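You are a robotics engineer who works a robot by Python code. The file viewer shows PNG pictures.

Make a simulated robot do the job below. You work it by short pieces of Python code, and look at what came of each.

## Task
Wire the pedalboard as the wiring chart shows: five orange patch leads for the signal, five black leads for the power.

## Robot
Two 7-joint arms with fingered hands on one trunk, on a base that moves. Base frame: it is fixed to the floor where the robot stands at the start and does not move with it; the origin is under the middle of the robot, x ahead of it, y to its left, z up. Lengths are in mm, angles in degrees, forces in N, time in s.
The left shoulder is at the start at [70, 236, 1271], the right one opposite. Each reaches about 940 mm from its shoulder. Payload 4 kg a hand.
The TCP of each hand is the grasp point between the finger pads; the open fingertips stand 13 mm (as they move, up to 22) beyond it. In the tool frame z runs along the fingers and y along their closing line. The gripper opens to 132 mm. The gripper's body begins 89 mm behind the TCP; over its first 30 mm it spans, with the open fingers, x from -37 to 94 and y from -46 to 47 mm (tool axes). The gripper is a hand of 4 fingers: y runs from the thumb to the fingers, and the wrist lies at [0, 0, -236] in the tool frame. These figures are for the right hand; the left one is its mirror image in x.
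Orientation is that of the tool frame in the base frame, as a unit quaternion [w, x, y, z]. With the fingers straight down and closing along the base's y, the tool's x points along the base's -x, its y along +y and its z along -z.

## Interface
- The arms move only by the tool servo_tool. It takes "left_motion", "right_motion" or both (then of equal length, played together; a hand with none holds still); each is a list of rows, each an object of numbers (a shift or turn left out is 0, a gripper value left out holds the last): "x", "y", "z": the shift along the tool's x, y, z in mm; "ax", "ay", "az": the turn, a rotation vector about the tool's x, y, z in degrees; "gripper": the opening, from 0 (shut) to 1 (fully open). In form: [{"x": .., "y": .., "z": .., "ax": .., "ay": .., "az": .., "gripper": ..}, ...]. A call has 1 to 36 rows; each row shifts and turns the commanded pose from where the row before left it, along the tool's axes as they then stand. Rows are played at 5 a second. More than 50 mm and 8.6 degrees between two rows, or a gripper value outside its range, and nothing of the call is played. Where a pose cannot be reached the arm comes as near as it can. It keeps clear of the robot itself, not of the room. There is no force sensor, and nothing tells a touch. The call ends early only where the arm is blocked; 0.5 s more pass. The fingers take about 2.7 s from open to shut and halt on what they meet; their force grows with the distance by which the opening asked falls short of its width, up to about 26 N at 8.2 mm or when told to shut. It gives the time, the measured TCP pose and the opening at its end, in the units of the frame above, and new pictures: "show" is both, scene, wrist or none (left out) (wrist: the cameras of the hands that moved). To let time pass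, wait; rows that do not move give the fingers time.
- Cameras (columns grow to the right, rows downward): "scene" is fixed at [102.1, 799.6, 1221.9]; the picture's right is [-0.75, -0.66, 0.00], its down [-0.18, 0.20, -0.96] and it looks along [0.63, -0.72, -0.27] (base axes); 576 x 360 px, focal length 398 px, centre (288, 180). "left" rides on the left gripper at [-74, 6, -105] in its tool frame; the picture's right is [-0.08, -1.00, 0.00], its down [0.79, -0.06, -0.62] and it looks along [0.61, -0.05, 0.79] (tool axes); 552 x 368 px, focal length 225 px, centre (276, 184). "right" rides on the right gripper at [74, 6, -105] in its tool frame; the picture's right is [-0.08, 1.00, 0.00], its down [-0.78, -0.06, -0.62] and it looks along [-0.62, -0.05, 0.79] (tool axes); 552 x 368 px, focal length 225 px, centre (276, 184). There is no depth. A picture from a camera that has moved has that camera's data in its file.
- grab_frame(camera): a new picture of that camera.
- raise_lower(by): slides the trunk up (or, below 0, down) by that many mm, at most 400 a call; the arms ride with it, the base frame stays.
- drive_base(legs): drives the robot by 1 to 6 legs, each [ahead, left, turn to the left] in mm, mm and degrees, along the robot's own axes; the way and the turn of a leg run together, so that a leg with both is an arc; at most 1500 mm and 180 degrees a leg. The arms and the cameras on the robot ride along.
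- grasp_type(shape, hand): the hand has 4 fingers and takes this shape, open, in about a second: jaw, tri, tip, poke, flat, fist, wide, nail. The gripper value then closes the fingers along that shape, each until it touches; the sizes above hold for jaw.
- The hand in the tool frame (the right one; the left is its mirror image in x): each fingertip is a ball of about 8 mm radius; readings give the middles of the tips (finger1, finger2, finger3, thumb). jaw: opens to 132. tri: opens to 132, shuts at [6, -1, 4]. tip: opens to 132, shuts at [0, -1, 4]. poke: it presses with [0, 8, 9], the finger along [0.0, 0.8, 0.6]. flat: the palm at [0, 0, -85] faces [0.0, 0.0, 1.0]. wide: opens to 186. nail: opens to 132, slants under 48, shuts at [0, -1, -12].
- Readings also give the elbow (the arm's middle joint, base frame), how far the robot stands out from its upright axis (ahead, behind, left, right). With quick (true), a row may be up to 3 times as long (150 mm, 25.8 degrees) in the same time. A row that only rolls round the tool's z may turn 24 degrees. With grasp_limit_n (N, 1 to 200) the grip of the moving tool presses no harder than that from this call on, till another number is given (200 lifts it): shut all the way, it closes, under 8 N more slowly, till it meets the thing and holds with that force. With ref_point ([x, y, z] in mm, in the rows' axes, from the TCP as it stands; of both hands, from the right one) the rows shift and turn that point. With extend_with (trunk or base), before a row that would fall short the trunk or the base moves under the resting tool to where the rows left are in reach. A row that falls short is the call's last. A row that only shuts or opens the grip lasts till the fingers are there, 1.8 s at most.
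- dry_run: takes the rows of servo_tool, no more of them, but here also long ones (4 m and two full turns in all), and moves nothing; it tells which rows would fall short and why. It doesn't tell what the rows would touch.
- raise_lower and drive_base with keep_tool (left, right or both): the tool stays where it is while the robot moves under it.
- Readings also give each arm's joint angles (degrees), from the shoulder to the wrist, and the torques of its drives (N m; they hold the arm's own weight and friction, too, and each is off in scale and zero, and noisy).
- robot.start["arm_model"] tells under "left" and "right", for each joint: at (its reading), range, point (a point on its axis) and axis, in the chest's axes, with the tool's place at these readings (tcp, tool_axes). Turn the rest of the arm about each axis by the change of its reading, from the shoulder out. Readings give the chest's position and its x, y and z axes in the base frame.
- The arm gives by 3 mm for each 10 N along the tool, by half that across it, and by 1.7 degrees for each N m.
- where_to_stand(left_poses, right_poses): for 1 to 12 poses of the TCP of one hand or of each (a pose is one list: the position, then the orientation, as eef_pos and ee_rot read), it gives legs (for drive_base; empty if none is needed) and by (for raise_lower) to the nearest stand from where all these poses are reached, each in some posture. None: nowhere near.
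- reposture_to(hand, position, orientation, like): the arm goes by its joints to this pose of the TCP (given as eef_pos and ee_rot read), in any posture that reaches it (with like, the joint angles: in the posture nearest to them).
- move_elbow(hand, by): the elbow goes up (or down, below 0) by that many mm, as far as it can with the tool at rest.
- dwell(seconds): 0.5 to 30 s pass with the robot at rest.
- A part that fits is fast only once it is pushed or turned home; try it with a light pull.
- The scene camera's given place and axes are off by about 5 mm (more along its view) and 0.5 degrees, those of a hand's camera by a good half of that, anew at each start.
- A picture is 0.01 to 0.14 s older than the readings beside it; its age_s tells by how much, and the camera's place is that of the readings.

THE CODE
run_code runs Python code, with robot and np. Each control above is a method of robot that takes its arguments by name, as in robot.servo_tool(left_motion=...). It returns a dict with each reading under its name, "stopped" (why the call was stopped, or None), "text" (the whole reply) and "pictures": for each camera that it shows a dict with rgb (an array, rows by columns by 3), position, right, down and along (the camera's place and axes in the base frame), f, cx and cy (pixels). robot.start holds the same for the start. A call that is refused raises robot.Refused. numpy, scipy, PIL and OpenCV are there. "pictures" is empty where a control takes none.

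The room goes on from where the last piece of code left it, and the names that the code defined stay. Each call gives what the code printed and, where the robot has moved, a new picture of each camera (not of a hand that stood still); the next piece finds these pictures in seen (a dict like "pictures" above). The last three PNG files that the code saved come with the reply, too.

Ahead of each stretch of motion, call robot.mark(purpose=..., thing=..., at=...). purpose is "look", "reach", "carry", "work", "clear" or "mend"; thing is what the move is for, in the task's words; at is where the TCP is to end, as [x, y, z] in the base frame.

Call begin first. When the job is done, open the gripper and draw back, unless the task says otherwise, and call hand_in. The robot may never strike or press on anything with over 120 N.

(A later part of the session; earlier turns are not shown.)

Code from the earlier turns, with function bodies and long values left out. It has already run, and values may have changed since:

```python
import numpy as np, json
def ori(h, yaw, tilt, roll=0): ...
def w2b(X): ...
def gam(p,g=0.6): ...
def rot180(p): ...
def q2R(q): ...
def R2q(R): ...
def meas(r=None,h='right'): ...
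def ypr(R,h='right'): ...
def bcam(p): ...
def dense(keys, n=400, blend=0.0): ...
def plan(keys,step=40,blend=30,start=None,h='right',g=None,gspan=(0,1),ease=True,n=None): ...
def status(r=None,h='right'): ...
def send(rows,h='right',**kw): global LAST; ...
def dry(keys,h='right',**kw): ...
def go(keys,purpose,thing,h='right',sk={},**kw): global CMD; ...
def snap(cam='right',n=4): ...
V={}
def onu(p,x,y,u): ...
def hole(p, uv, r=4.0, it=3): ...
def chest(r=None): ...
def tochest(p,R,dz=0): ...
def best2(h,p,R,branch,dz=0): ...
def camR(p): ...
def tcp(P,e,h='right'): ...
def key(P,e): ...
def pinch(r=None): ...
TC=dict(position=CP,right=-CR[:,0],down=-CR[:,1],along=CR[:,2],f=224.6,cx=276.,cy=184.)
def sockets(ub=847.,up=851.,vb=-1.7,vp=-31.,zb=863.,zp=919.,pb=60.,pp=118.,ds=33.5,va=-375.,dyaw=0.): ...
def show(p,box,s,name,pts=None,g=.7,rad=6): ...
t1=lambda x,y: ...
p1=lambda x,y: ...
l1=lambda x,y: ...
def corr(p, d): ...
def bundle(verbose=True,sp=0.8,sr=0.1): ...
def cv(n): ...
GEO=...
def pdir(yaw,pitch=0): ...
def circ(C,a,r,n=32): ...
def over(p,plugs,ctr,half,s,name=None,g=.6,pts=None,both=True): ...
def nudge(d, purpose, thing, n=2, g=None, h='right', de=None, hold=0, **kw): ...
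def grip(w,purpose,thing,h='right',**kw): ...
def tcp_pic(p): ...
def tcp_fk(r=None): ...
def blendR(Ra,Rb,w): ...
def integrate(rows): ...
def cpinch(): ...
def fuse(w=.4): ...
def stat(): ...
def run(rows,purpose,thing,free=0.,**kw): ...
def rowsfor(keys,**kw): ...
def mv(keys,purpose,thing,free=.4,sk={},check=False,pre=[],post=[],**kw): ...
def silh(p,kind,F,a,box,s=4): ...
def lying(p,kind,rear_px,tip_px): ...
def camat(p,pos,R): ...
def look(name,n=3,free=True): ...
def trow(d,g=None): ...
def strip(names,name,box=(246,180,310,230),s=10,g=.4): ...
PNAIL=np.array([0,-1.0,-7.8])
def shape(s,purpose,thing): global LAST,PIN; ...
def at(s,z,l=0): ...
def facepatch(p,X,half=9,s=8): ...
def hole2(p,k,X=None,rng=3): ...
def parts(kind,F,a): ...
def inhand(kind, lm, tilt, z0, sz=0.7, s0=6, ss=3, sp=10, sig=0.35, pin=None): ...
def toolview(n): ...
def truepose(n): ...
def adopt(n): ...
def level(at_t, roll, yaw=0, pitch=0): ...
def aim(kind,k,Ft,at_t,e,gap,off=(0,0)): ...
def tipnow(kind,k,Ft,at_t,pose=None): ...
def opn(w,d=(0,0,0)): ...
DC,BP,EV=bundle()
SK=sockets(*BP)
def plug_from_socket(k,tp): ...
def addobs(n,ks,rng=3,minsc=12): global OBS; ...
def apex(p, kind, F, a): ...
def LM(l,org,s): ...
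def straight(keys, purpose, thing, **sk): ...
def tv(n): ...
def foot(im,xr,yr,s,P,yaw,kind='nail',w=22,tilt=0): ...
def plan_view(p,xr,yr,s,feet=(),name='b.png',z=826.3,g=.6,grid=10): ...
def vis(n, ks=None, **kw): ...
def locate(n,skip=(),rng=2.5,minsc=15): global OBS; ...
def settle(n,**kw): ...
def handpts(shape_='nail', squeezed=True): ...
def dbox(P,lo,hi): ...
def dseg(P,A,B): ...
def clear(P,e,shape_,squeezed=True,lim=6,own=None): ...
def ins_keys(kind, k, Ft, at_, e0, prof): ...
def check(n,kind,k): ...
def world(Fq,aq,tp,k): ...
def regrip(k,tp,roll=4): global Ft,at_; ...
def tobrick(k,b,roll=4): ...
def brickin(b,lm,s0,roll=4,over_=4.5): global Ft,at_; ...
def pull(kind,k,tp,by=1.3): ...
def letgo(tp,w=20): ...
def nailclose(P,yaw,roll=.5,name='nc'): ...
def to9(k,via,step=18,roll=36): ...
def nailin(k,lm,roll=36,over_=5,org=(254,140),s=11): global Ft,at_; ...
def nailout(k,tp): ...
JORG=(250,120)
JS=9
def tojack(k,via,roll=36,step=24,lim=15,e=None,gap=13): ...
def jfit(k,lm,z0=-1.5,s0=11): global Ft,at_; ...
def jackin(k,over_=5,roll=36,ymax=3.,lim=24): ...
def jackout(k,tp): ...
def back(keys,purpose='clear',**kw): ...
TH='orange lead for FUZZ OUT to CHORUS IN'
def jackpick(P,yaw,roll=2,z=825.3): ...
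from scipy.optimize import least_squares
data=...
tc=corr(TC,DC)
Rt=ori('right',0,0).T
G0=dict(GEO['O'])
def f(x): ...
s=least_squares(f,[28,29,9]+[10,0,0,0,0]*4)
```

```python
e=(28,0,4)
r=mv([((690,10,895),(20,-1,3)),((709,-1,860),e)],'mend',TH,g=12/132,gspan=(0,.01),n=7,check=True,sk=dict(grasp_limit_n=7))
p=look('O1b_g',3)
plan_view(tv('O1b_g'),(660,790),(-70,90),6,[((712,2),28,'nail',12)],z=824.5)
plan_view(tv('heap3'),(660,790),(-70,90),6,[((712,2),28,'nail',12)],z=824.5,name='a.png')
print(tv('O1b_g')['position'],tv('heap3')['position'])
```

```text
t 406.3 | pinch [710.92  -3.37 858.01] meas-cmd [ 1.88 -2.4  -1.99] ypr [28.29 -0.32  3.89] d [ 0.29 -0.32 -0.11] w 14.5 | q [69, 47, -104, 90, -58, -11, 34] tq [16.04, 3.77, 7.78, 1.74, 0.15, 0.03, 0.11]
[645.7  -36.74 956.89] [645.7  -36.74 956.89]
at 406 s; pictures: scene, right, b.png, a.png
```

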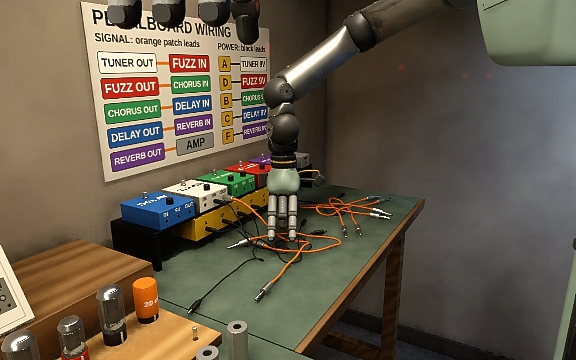

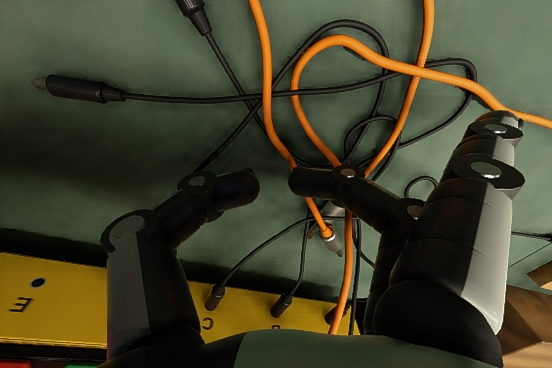

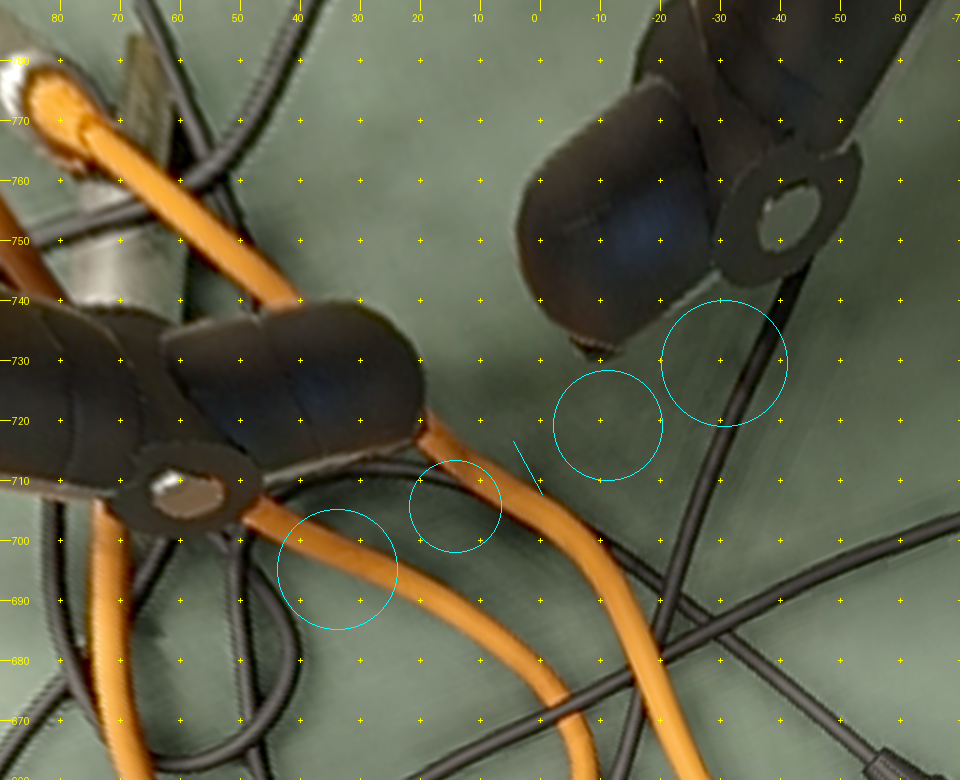

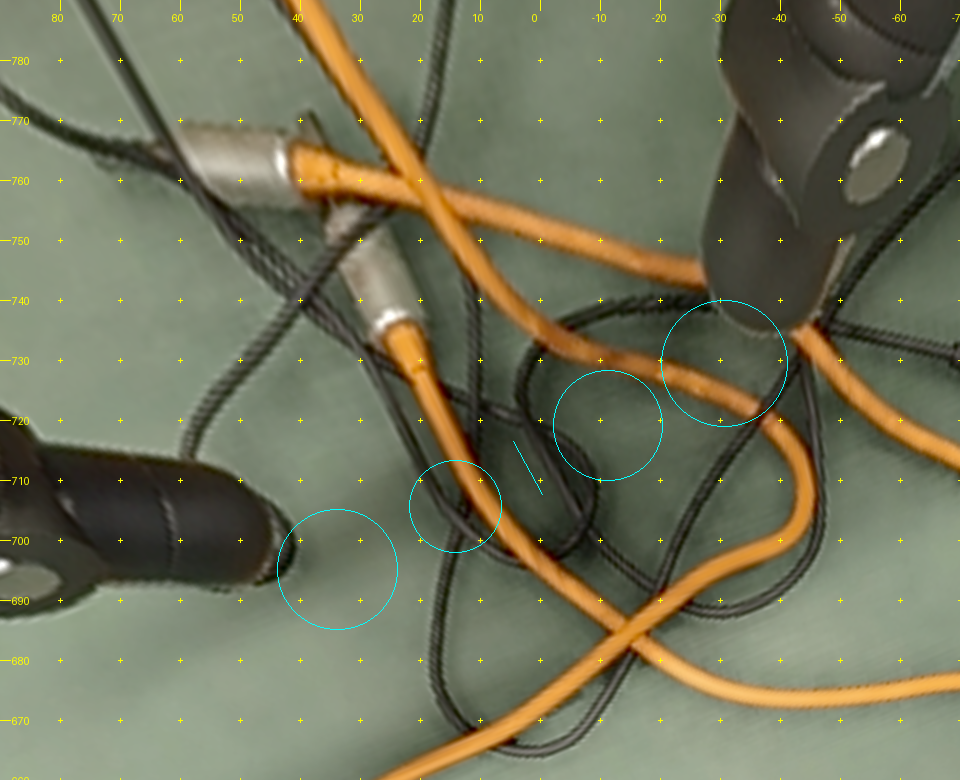

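```python
e=(45,0,3)
r=mv([((709,8,850),(42,0,3)),((709,9.5,835),e)],'mend',TH,step=12,check=True)
p=look('O1b_h',3,free=False)
show(p,(200,90,360,290),4.5,'a.png',g=.55)
```

```text
t 408.7 | pinch [708.87   9.75 836.03] meas-cmd [-0.15  0.24  1.04] ypr [44.94 -0.18  3.08] d [-0.06 -0.18  0.08] w 11.8 | q [69, 42, -109, 86, -55, -10, 18] tq [17.1, 3.4, 7.02, 1.72, -0.07, 0.24, 0.0]
at 409 s; pictures: scene, right, a.png
```

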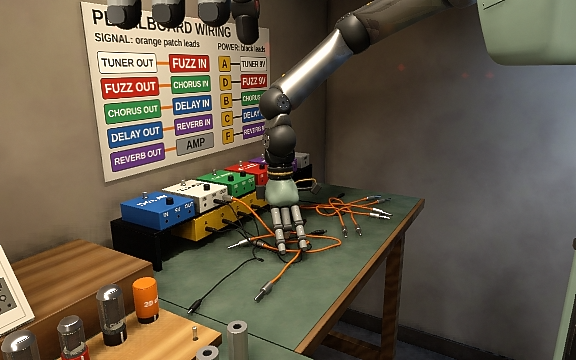

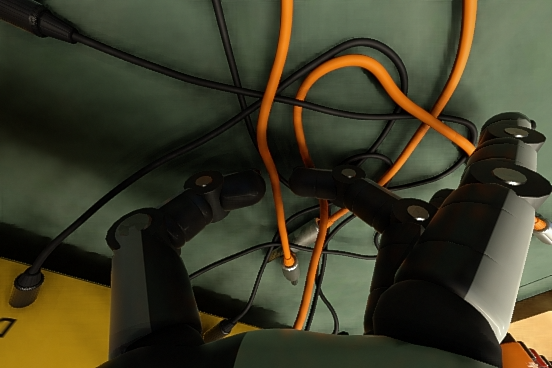

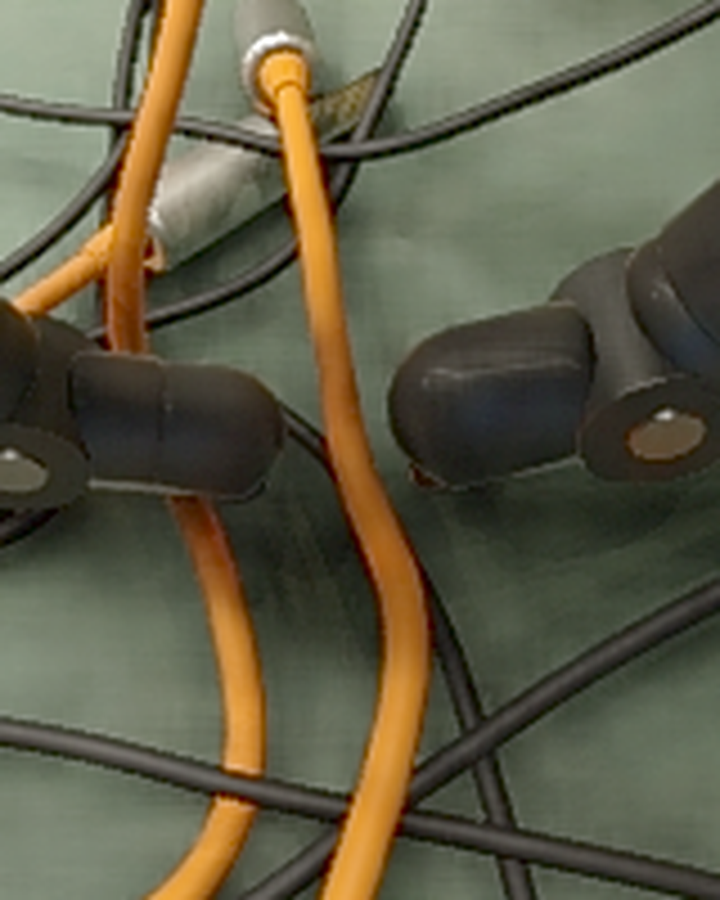

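```python
r=run([dict(gripper=0.),dict(x=0.)],'mend',TH,grasp_limit_n=7)
r=run([trow([-2,-2,7]),trow([-8,-8,9])],'mend',TH,free=.4)
r=mv([((665,-25,880),(38,0,3)),((600,-22,895),(20,0,3)),((545,5,885),(5,0,3))],'mend',TH,step=20,check=True)
p=look('O1b_i',3)
show(p,(130,20,420,330),3.4,'a.png',g=.55)
```

```text
t 410.1 | pinch [709.03   9.51 836.23] meas-cmd [ 0.07 -0.09  0.82] ypr [44.94 -0.18  3.08] d [-0.03 -0.11  0.05] w 0.0 | q [69, 42, -109, 86, -55, -10, 18] tq [16.97, 3.48, 7.34, 1.43, 0.0, 0.09, 0.03]
t 411.0 | pinch [699.09  -1.8  851.13] meas-cmd [ 0.13 -1.4  -0.28] ypr [44.84 -0.18  3.08] d [-0.13 -0.11  0.05] w 0.0 | q [70, 45, -109, 91, -56, -11, 20] tq [17.2, 2.64, 7.62, 1.1, -0.09, 0.24, 0.02]
t 414.6 | pinch [545.03   4.22 882.93] meas-cmd [ 0.01 -0.77 -2.06] ypr [ 4.98 -0.14  3.14] d [-0.02 -0.14  0.14] w 0.0 | q [64, 52, -106, 122, -62, -32, 79] tq [12.49, 4.23, 5.78, 3.47, 0.13, 0.17, 0.01]
at 415 s; pictures: scene, right, a.png
```

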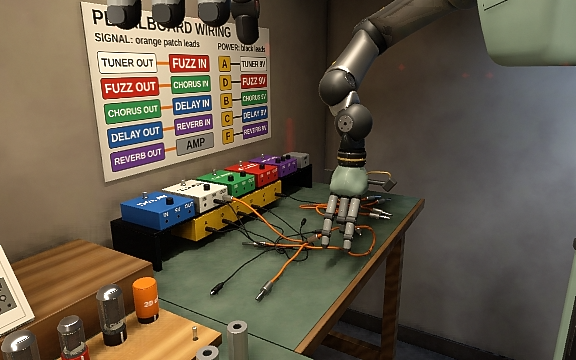

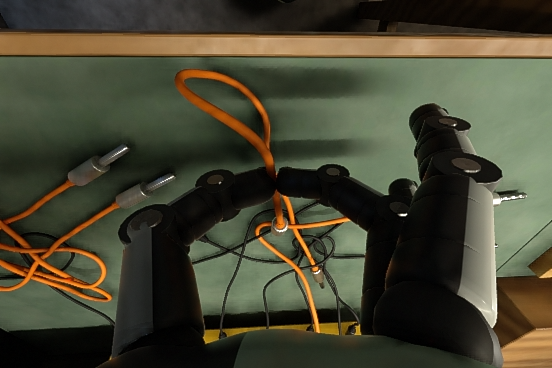

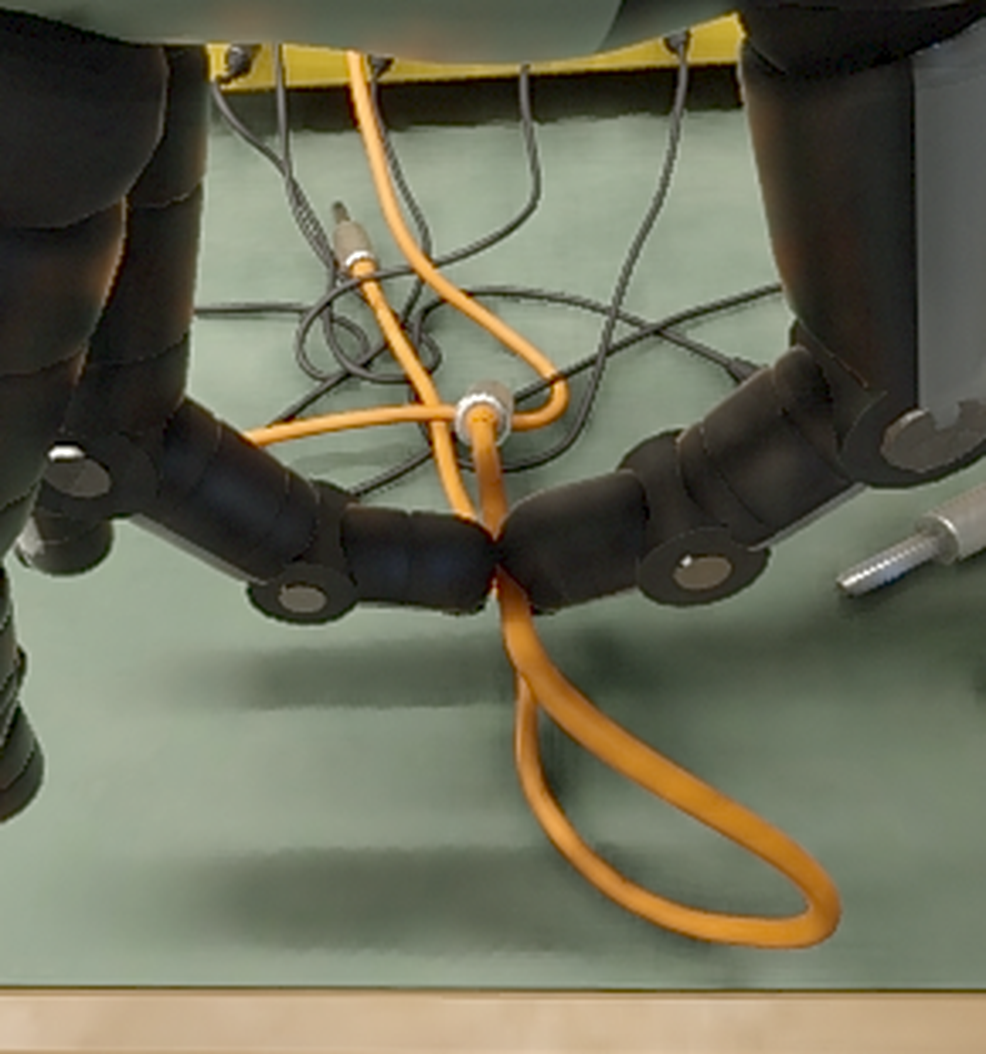

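```python
r=mv([((522,80,892),(15,0,3)),((503,92,872),(18,0,3)),((484,82,848),(18,0,4)),((480,80,836),(18,0,5))],'mend',TH,step=18,check=True)
r=run([trow([0,0,0],22),dict(x=0.)],'mend',TH,grasp_limit_n=200)
r=mv([((488,82,862),(18,0,4)),((560,98,878),(15,0,2))],'mend',TH,step=26,check=True,sk=dict(grasp_limit_n=5))
p=look('O1b_j',3)
plan_view(tv('O1b_j'),(480,700),(-40,240),4.6,[],z=828,grid=20)
```

```text
t 417.1 | pinch [480.78  81.07 836.38] meas-cmd [0.82 1.08 0.38] ypr [18.12  0.35  5.  ] d [0.12 0.35 0.  ] w 0.0 | q [58, 35, -109, 115, -58, -39, 74] tq [12.77, 2.35, 6.07, 4.86, 0.19, 0.01, -0.02]
t 418.5 | pinch [480.87  81.24 836.68] meas-cmd [0.63 0.82 0.53] ypr [17.88  0.56  4.94] d [-0.17  0.42 -0.06] w 22.0 | q [58, 35, -109, 115, -58, -39, 74] tq [12.84, 1.63, 5.88, 4.68, 0.12, 0.11, 0.08]
t 420.3 | pinch [560.22  98.87 878.36] meas-cmd [0.22 0.88 0.36] ypr [15.24  0.02  2.11] d [0.24 0.02 0.11] w 22.7 | q [66, 34, -104, 110, -67, -28, 78] tq [15.4, 1.91, 7.37, 3.64, 0.1, -0.02, 0.07]
at 420 s; pictures: scene, right, b.png
```

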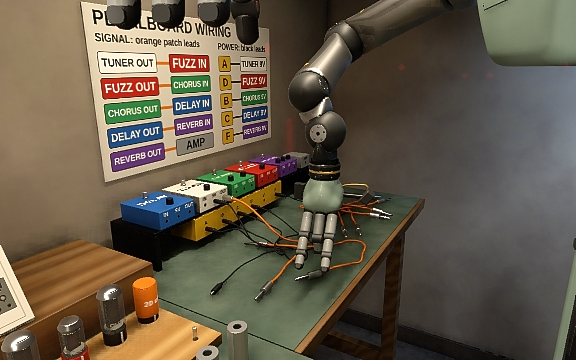

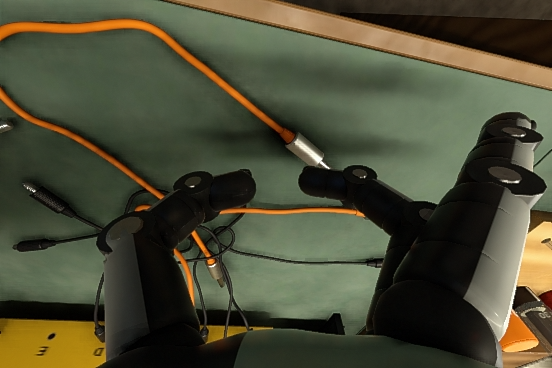

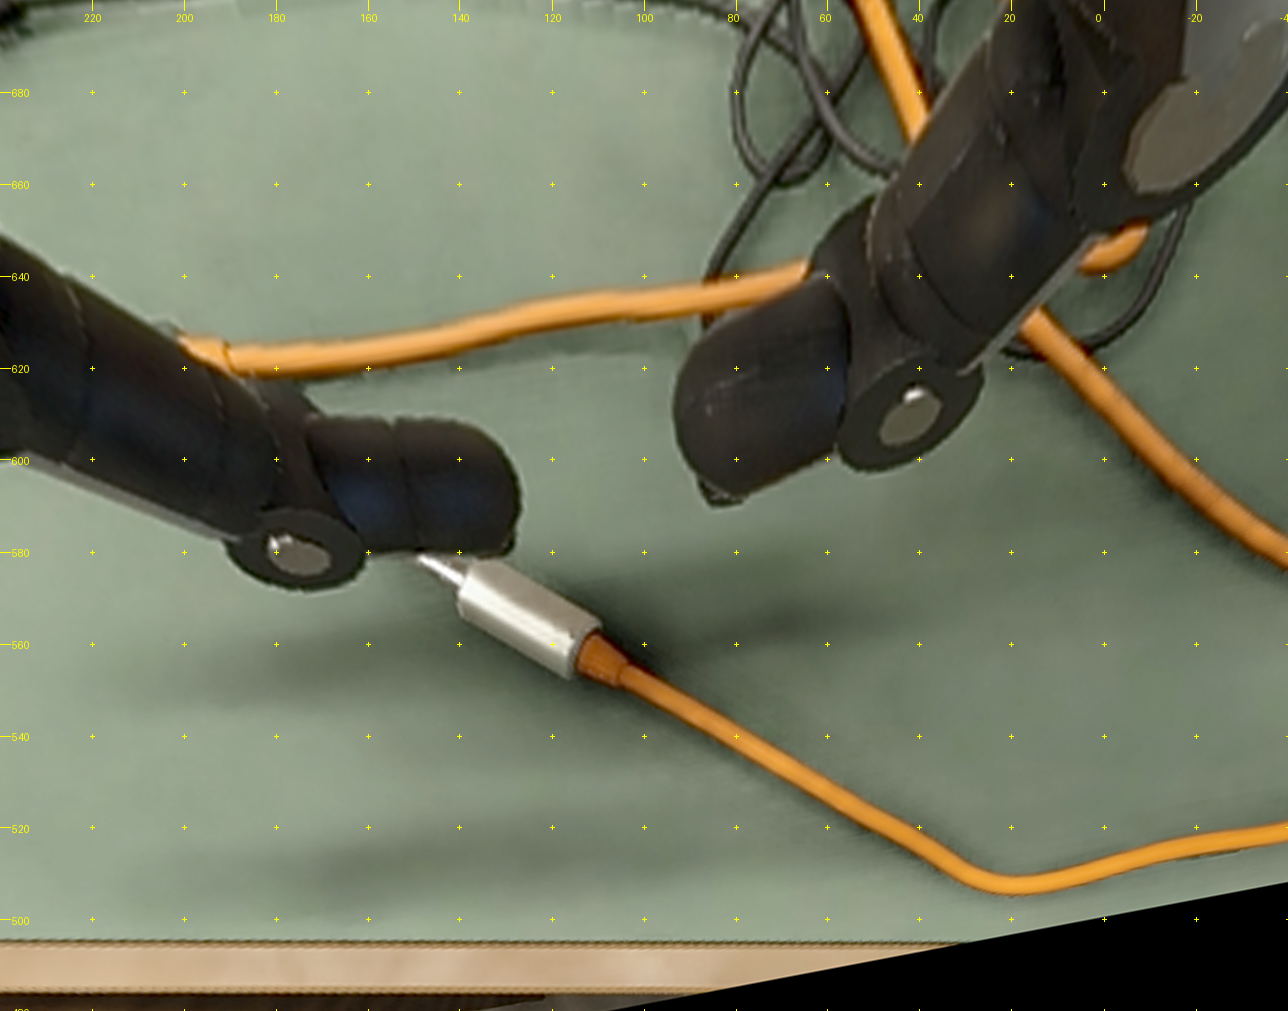

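```python
def jackpick(P,yaw,roll=.5,z=823.8,name='jp'):
    e=(yaw,0,roll)
    r=straight([((P[0],P[1],836),e),((P[0],P[1],828),e),((P[0],P[1],z),e)],'reach',TH,grasp_limit_n=5)
    r=run([dict(gripper=0.),dict(x=0.)],'reach',TH,grasp_limit_n=5)
    look(name+'0',3,free=False)
    r=run([trow([0,0,6]),trow([0,0,8]),trow([0,0,8]),trow([0,0,8])],'carry',TH,free=.4)
    look(name+'1',3);strip([name+'0',name+'1'],'a.png',box=(250,120,310,232),s=JS,g=.6)
    print(r['right_fingertips']);return r['right_gripper_width']>7
r=mv([((563,118,852),(57,0,.5))],'mend',TH,step=22,check=True)
p=look('O1b_k',3)
plan_view(tv('O1b_k'),(520,620),(70,180),7,[((563.1,120.2),59,'nail',22)],z=828)
```

```text
t 423.1 | pinch [563.08 116.63 850.69] meas-cmd [ 0.08 -1.4  -1.31] ypr [56.98 -0.16  0.38] d [-0.02 -0.16 -0.12] w 22.7 | q [68, 27, -111, 103, -63, -25, 37] tq [16.54, 1.3, 7.24, 3.14, 0.04, -0.03, 0.06]
at 423 s; pictures: scene, right, b.png
```

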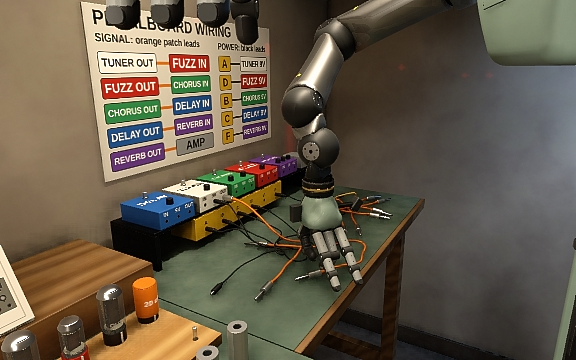

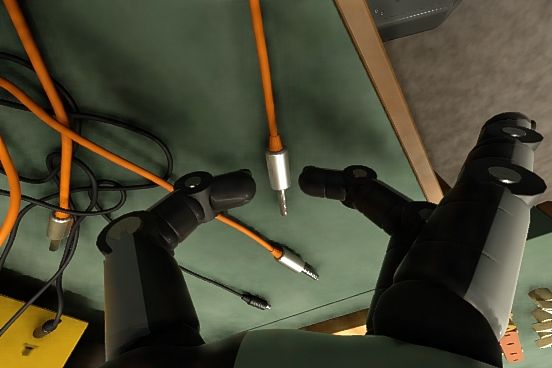

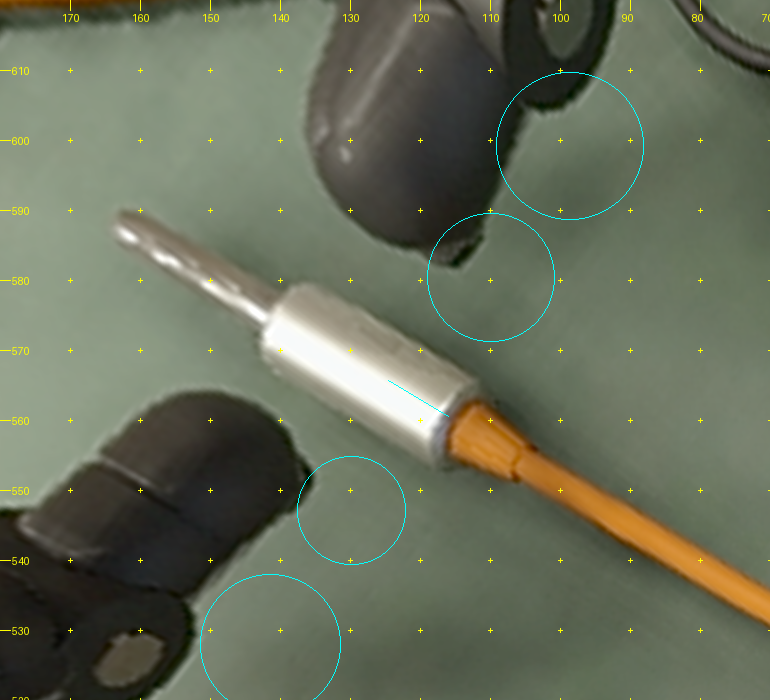

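```python
ok=jackpick((563.6,120.7),59,0,name='O1b_p')
```

```text
t 424.0 | pinch [563.84 121.72 824.6 ] meas-cmd [0.22 1.01 0.8 ] ypr [58.89 -0.09  0.07] d [-0.11 -0.09  0.07] w 22.9 | q [66, 25, -113, 98, -60, -26, 33] tq [16.17, 1.57, 6.93, 2.21, -0.13, -0.09, 0.0]
t 424.9 | pinch [563.06 120.43 825.6 ] meas-cmd [-0.54 -0.27  1.8 ] ypr [58.89 -0.    0.  ] d [-0.11  0.    0.  ] w 10.4 | q [66, 25, -113, 98, -60, -26, 33] tq [15.15, 1.08, 6.09, 2.6, 0.0, 0.15, -0.02]
t 426.2 | pinch [563.83 119.68 853.2 ] meas-cmd [ 0.23 -1.03 -0.6 ] ypr [58.8  -0.07 -0.09] d [-0.2  -0.07 -0.09] w 9.5 | q [69, 26, -112, 103, -63, -25, 36] tq [15.87, 0.89, 7.04, 2.97, -0.04, 0.16, 0.0]
[[23.1, 87.0, -0.1], [0.3, 11.7, -11.1], [-22.8, 92.2, -3.1], [-0.3, -16.3, -13.2]]
at 426 s; pictures: scene, right, a.png
```

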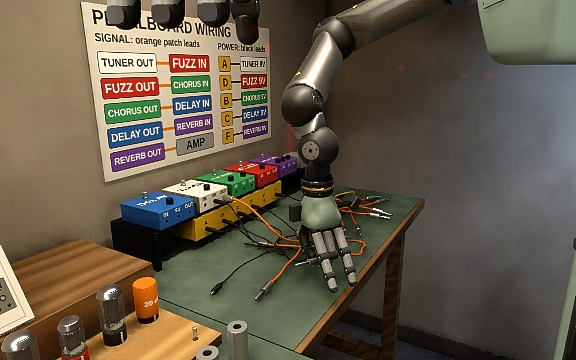

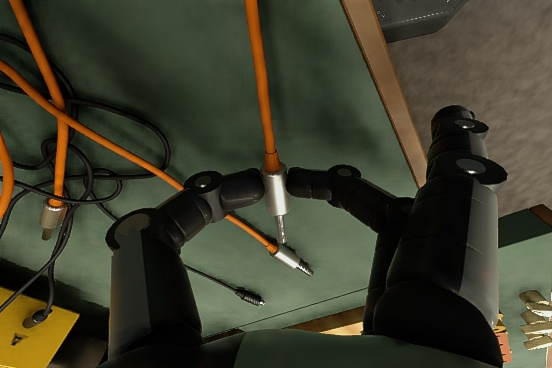

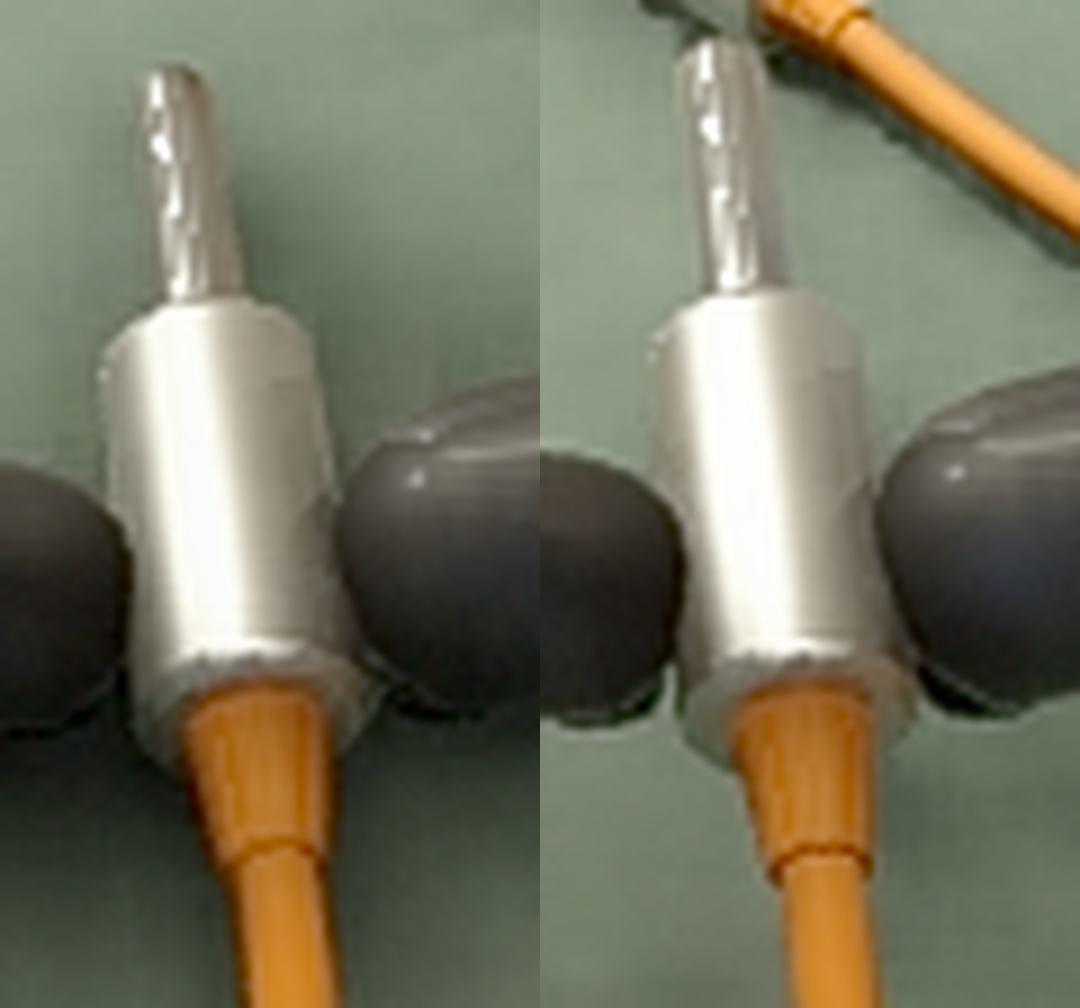

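```python
Ft,at_=inhand('O',LM([(178,38),(217,288),(262,682),(280,846)],JORG,JS),0,-2.5,sz=1,s0=9,ss=2)
tojack('choI',[((620,85,900),(35,0,12)),((705,15,934),(8,0,30))],lim=10,e=(0,-2,36))
```

```text
s,side,drop,pitch,yaw [ 9.23  0.38 -2.45  2.95  1.48] sd [0.6  0.12 0.81 0.58 0.24] res [ 0.2  0.  -0.2 -0.1 -0.   0.1  0.1 -0.1]
t 430.3 | pinch [788.18   0.07 917.82] meas-cmd [ 0.27 -0.77 -0.06] ypr [-0.06 -2.   36.  ] d [-0.06 -0.    0.  ] w 8.4 | q [64, 60, -94, 81, -38, 20, 42] tq [16.12, 7.45, 8.28, 1.27, 0.72, 0.52, 0.04]
[[23.1, 77.6, 4.2], [-0.4, 10.9, -11.8], [-23.3, 78.9, 3.1], [0.3, -14.6, -12.8]]
sockets ['E', 'dlyO', 'tunI', 'choI', 'cho9'] worst px 0.11 | true-cmd [ 0.43 -0.12 -0.14]
at 430 s; pictures: scene, right, a.png
```

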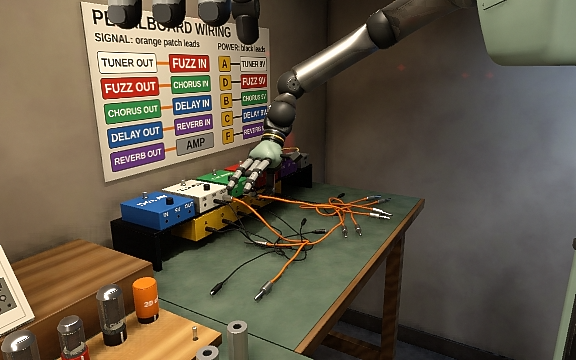

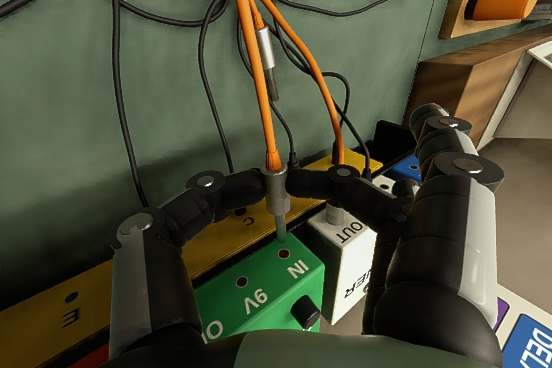

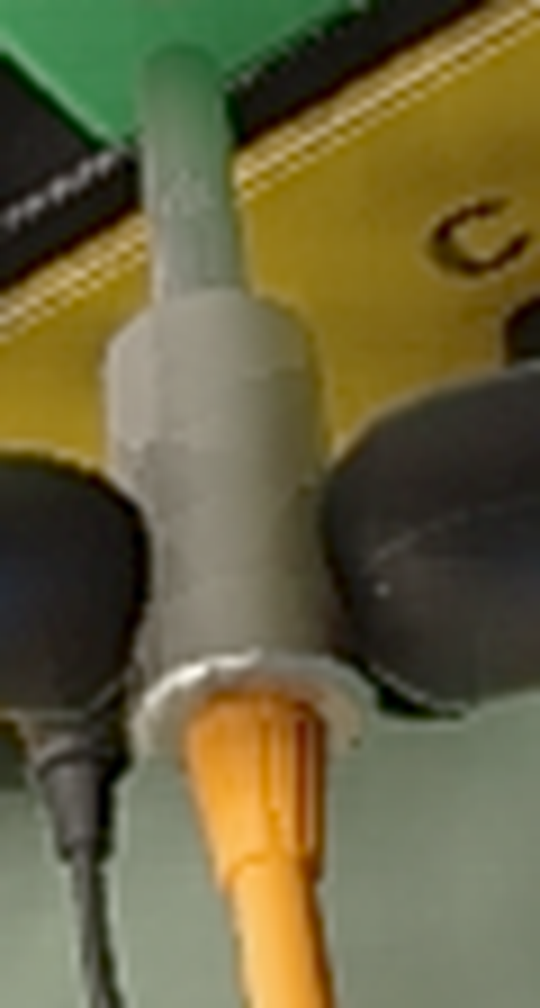

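```python
def jackin(k,lm,z0=-2.2,s0=9.5,over_=5.5,roll=36,ymax=3.,lim=20):
    global Ft,at_
    Ft,at_=inhand('O',LM(lm,JORG,JS),0,z0,sz=.8,s0=s0,ss=3)
    e=level(at_,roll);print(e);dy=min(0,ymax-e[0]);dt=dy*.36;L=GEO['O']['Lt']
    prof=[(9,dy*.2,0,1),(4.5,dy*.2,0,1),(1.5,dy*.2,0,1),(-1,dy*.2,0,1),(-3.5,dy*.2,0,1),(-7,dy*.2,0,0),(-11.5,dy*.2,0,0),(-16,dy*.3,dt*.2,0),(-20,dy*.5,dt*.5,0),(-24,dy*.8,dt*.8,0),(-27.5,dy,dt,0),(-L-2,dy,dt,0),(-L-over_,dy,dt,0),(-L-over_,dy,dt,0)]
    keys=ins_keys('O',k,Ft,at_,e,prof)
    clear(keys[-1][0]-[over_,0,0],keys[-1][1],'nail',own=k,lim=4)
    r=straight(keys[:8],'work',TH)
    look(k+'_mid',2,free=False);tp=locate(k+'_mid',skip=(k,));d=tipnow('O',k,Ft,at_,tp);print('mid',d)
    if r['right_gripper_width']<5 or d[0]<12:
        strip([k+'_s',k+'_mid'],'a.png',box=(250,120,310,232),s=7,g=.55);return None
    r=straight(keys[8:],'work',TH,grasp_limit_n=lim)
    tp=check(k+'_in','O',k)
    strip([k+'_s',k+'_in'],'a.png',box=(250,120,310,232),s=7,g=.55)
    return tp
tp=jackin('choI',[(181,45),(210,288),(256,692),(272,855)])
```

```text
s,side,drop,pitch,yaw [ 9.95  0.78 -2.79  2.69  1.  ] sd [0.53 0.11 0.7  0.53 0.24] res [-0.1 -0.2  0.2  0.5 -0.1 -0.1  0.  -0.1]
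(np.float64(-1.2292031065471043), np.float64(-3.4163354053411505), 36)
clear: {'wingF/tun': 0.6, 'wingF/knob83': 1.3, 'thumb/cho': 2.3}
t 432.4 | pinch [814.61  -0.25 918.42] meas-cmd [-2.97 -1.48 -0.24] ypr [-1.32 -3.63 35.84] d [-0.09 -0.21 -0.16] w 8.4 | q [65, 56, -95, 73, -41, 24, 41] tq [18.59, 6.51, 9.15, -0.69, 1.58, -0.09, 0.03]
sockets ['E', 'tunI', 'cho9'] worst px 0.1 | true-cmd [-2.71 -0.39 -0.36]
mid [13.33 -0.32 -0.47]
t 433.8 | pinch [831.58   0.11 918.51] meas-cmd [-5.29 -1.12 -0.14] ypr [-1.45 -3.66 35.95] d [-0.22 -0.25 -0.05] w 7.1 | q [67, 53, -97, 67, -41, 28, 40] tq [21.51, 6.27, 9.97, -3.2, 3.14, -1.09, 0.02]
sockets ['E', 'dlyI', 'tunI', 'cho9', 'fuzI'] worst px 0.08 | true-cmd [-4.98 -0.07 -0.  ]
tip-socket [30.36  0.02 -0.17]
at 434 s; pictures: scene, right, a.png
```

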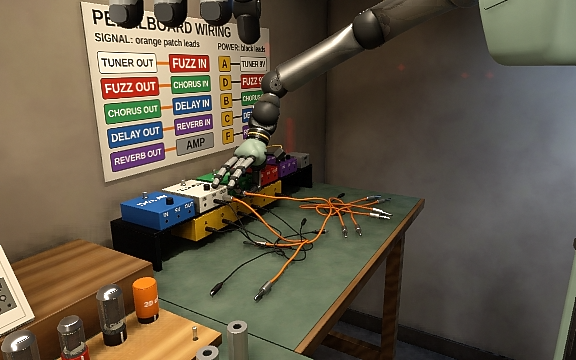

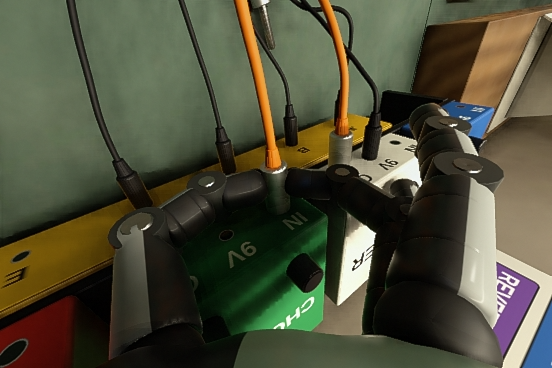

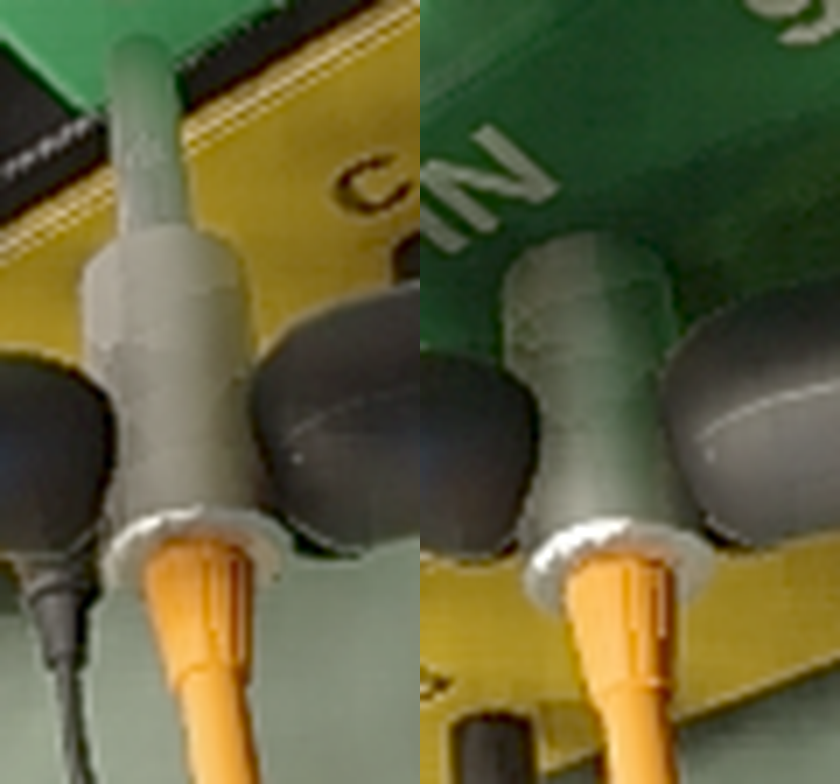

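```python
def seatview(k,kind='O'):
    p=look(k+'_free',4,free=False);tp=locate(k+'_free',skip=(k,))
    cam=corr(camat(V[k+'_free'],*tp),DC)
    over(cam,[(kind,SK[k],np.array([1.,0,0]))],np.array([279,186]),(26,44),8,'c.png',g=.6)
ok=jackout('choI',tp)
if ok:
    seatview('choI')
    r=back([((755,-35,962),(-10,0,22)),((700,-75,930),(-55,0,3))],step=36)
    TH='black lead from B to CHORUS 9V'
    p=look('M1_d',4)
    plan_view(tv('M1_d'),(560,850),(-260,40),3.6,[],grid=20,z=824.5,g=.55)
```

```text
t 434.6 | pinch [831.11   0.92 919.23] meas-cmd [ 0.84 -0.27  0.57] ypr [-1.23 -3.36 35.83] d [ 0.    0.05 -0.17] w 6.9 | q [67, 54, -97, 69, -41, 26, 41] tq [17.09, 5.32, 7.16, 0.85, 0.21, 0.85, 0.03]
sockets ['E', 'dlyI', 'tunI', 'fuzI'] worst px 0.13 | true-cmd [ 0.78 -0.06  0.6 ]
tip-socket [29.5  -0.12  0.6 ]
t 436.7 | pinch [830.61   0.92 919.53] meas-cmd [-0.37 -0.21  0.33] ypr [-1.27 -3.5  35.84] d [-0.04 -0.08 -0.16] w 22.5 | q [67, 54, -97, 69, -41, 26, 41] tq [17.5, 5.3, 8.0, 0.8, 0.68, 0.59, 0.06]
ok True
sockets ['E', 'dlyI', 'dly9', 'dlyO', 'tunI', 'cho9', 'fuzI'] worst px 0.1 | true-cmd [-0.48 -0.02  0.39]
box (253, 142, 305, 230) s 8
t 439.8 | pinch [699.82 -75.67 928.73] meas-cmd [-0.15 -0.64 -1.26] ypr [-55.31  -0.11   3.3 ] d [-0.31 -0.11  0.3 ] w 22.5 | q [67, 63, -93, 107, -66, -18, 116] tq [13.6, 4.89, 7.95, 1.89, 0.06, -0.01, -0.02]
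at 440 s; pictures: scene, right, a.png, c.png, b.png
```

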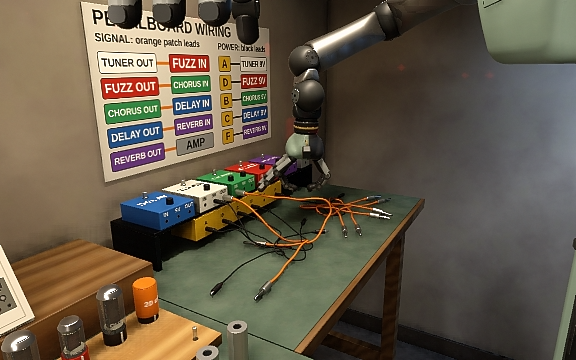

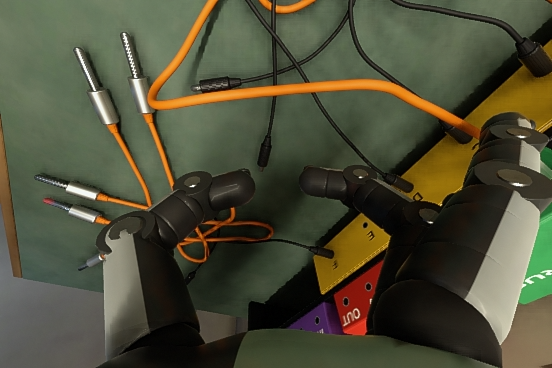

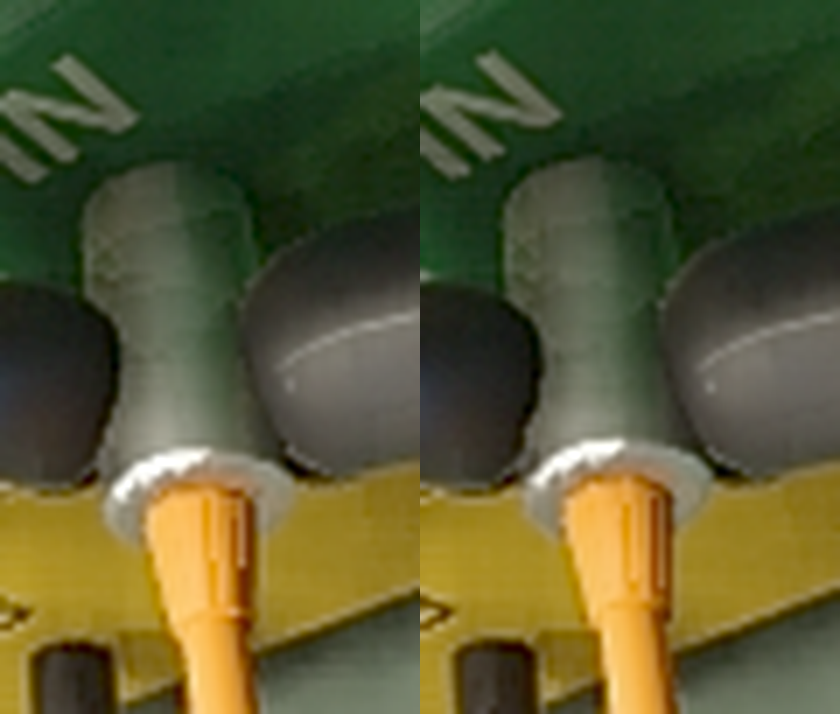

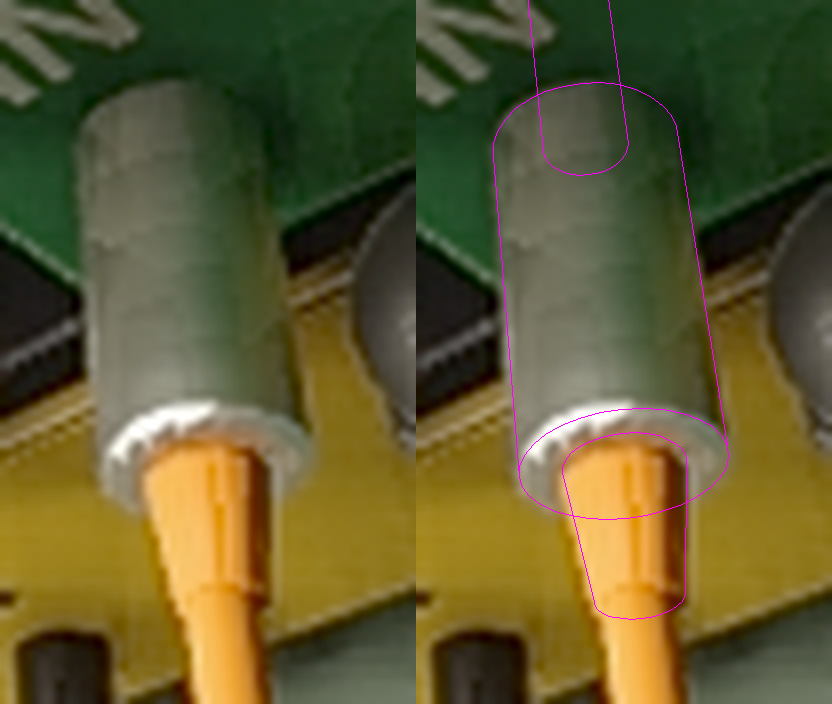

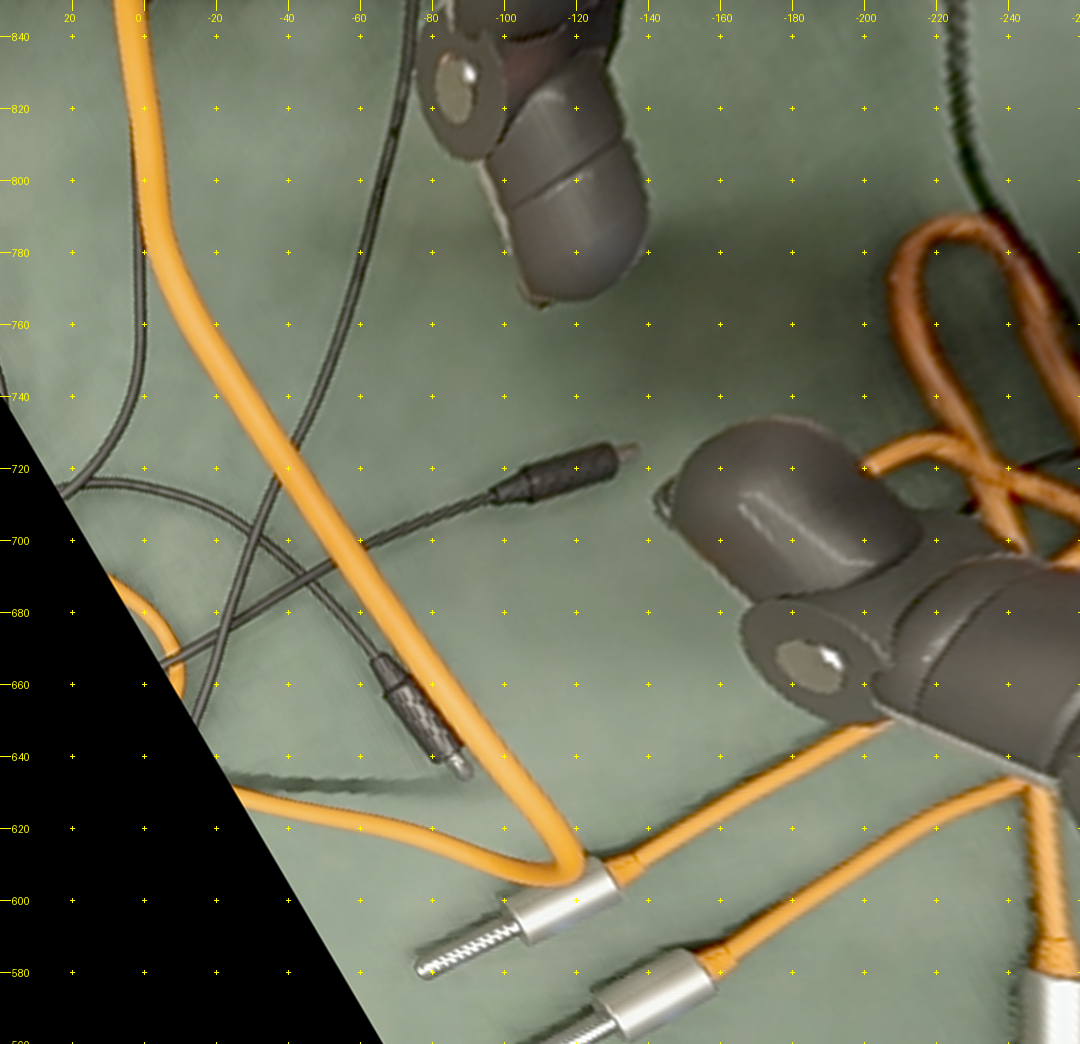

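```python
e=(-86,0,1)
r=mv([((712,-112,885),(-80,0,1)),((716.5,-115,850),e)],'reach',TH,step=24,check=True,sk=dict(grasp_limit_n=5))
p=look('M1_e',3)
plan_view(tv('M1_e'),(660,840),(-170,-50),6,[((716.8,-114.5),-86,'nail',22)])
```

```text
t 442.2 | pinch [ 714.57 -116.79  848.98] meas-cmd [-1.95 -1.78 -1.02] ypr [-85.73  -0.05   0.82] d [ 0.27 -0.05 -0.18] w 22.5 | q [59, 60, -95, 92, -58, -16, 134] tq [13.6, 7.61, 7.32, 2.02, 0.06, -0.07, 0.0]
at 442 s; pictures: scene, right, b.png
```

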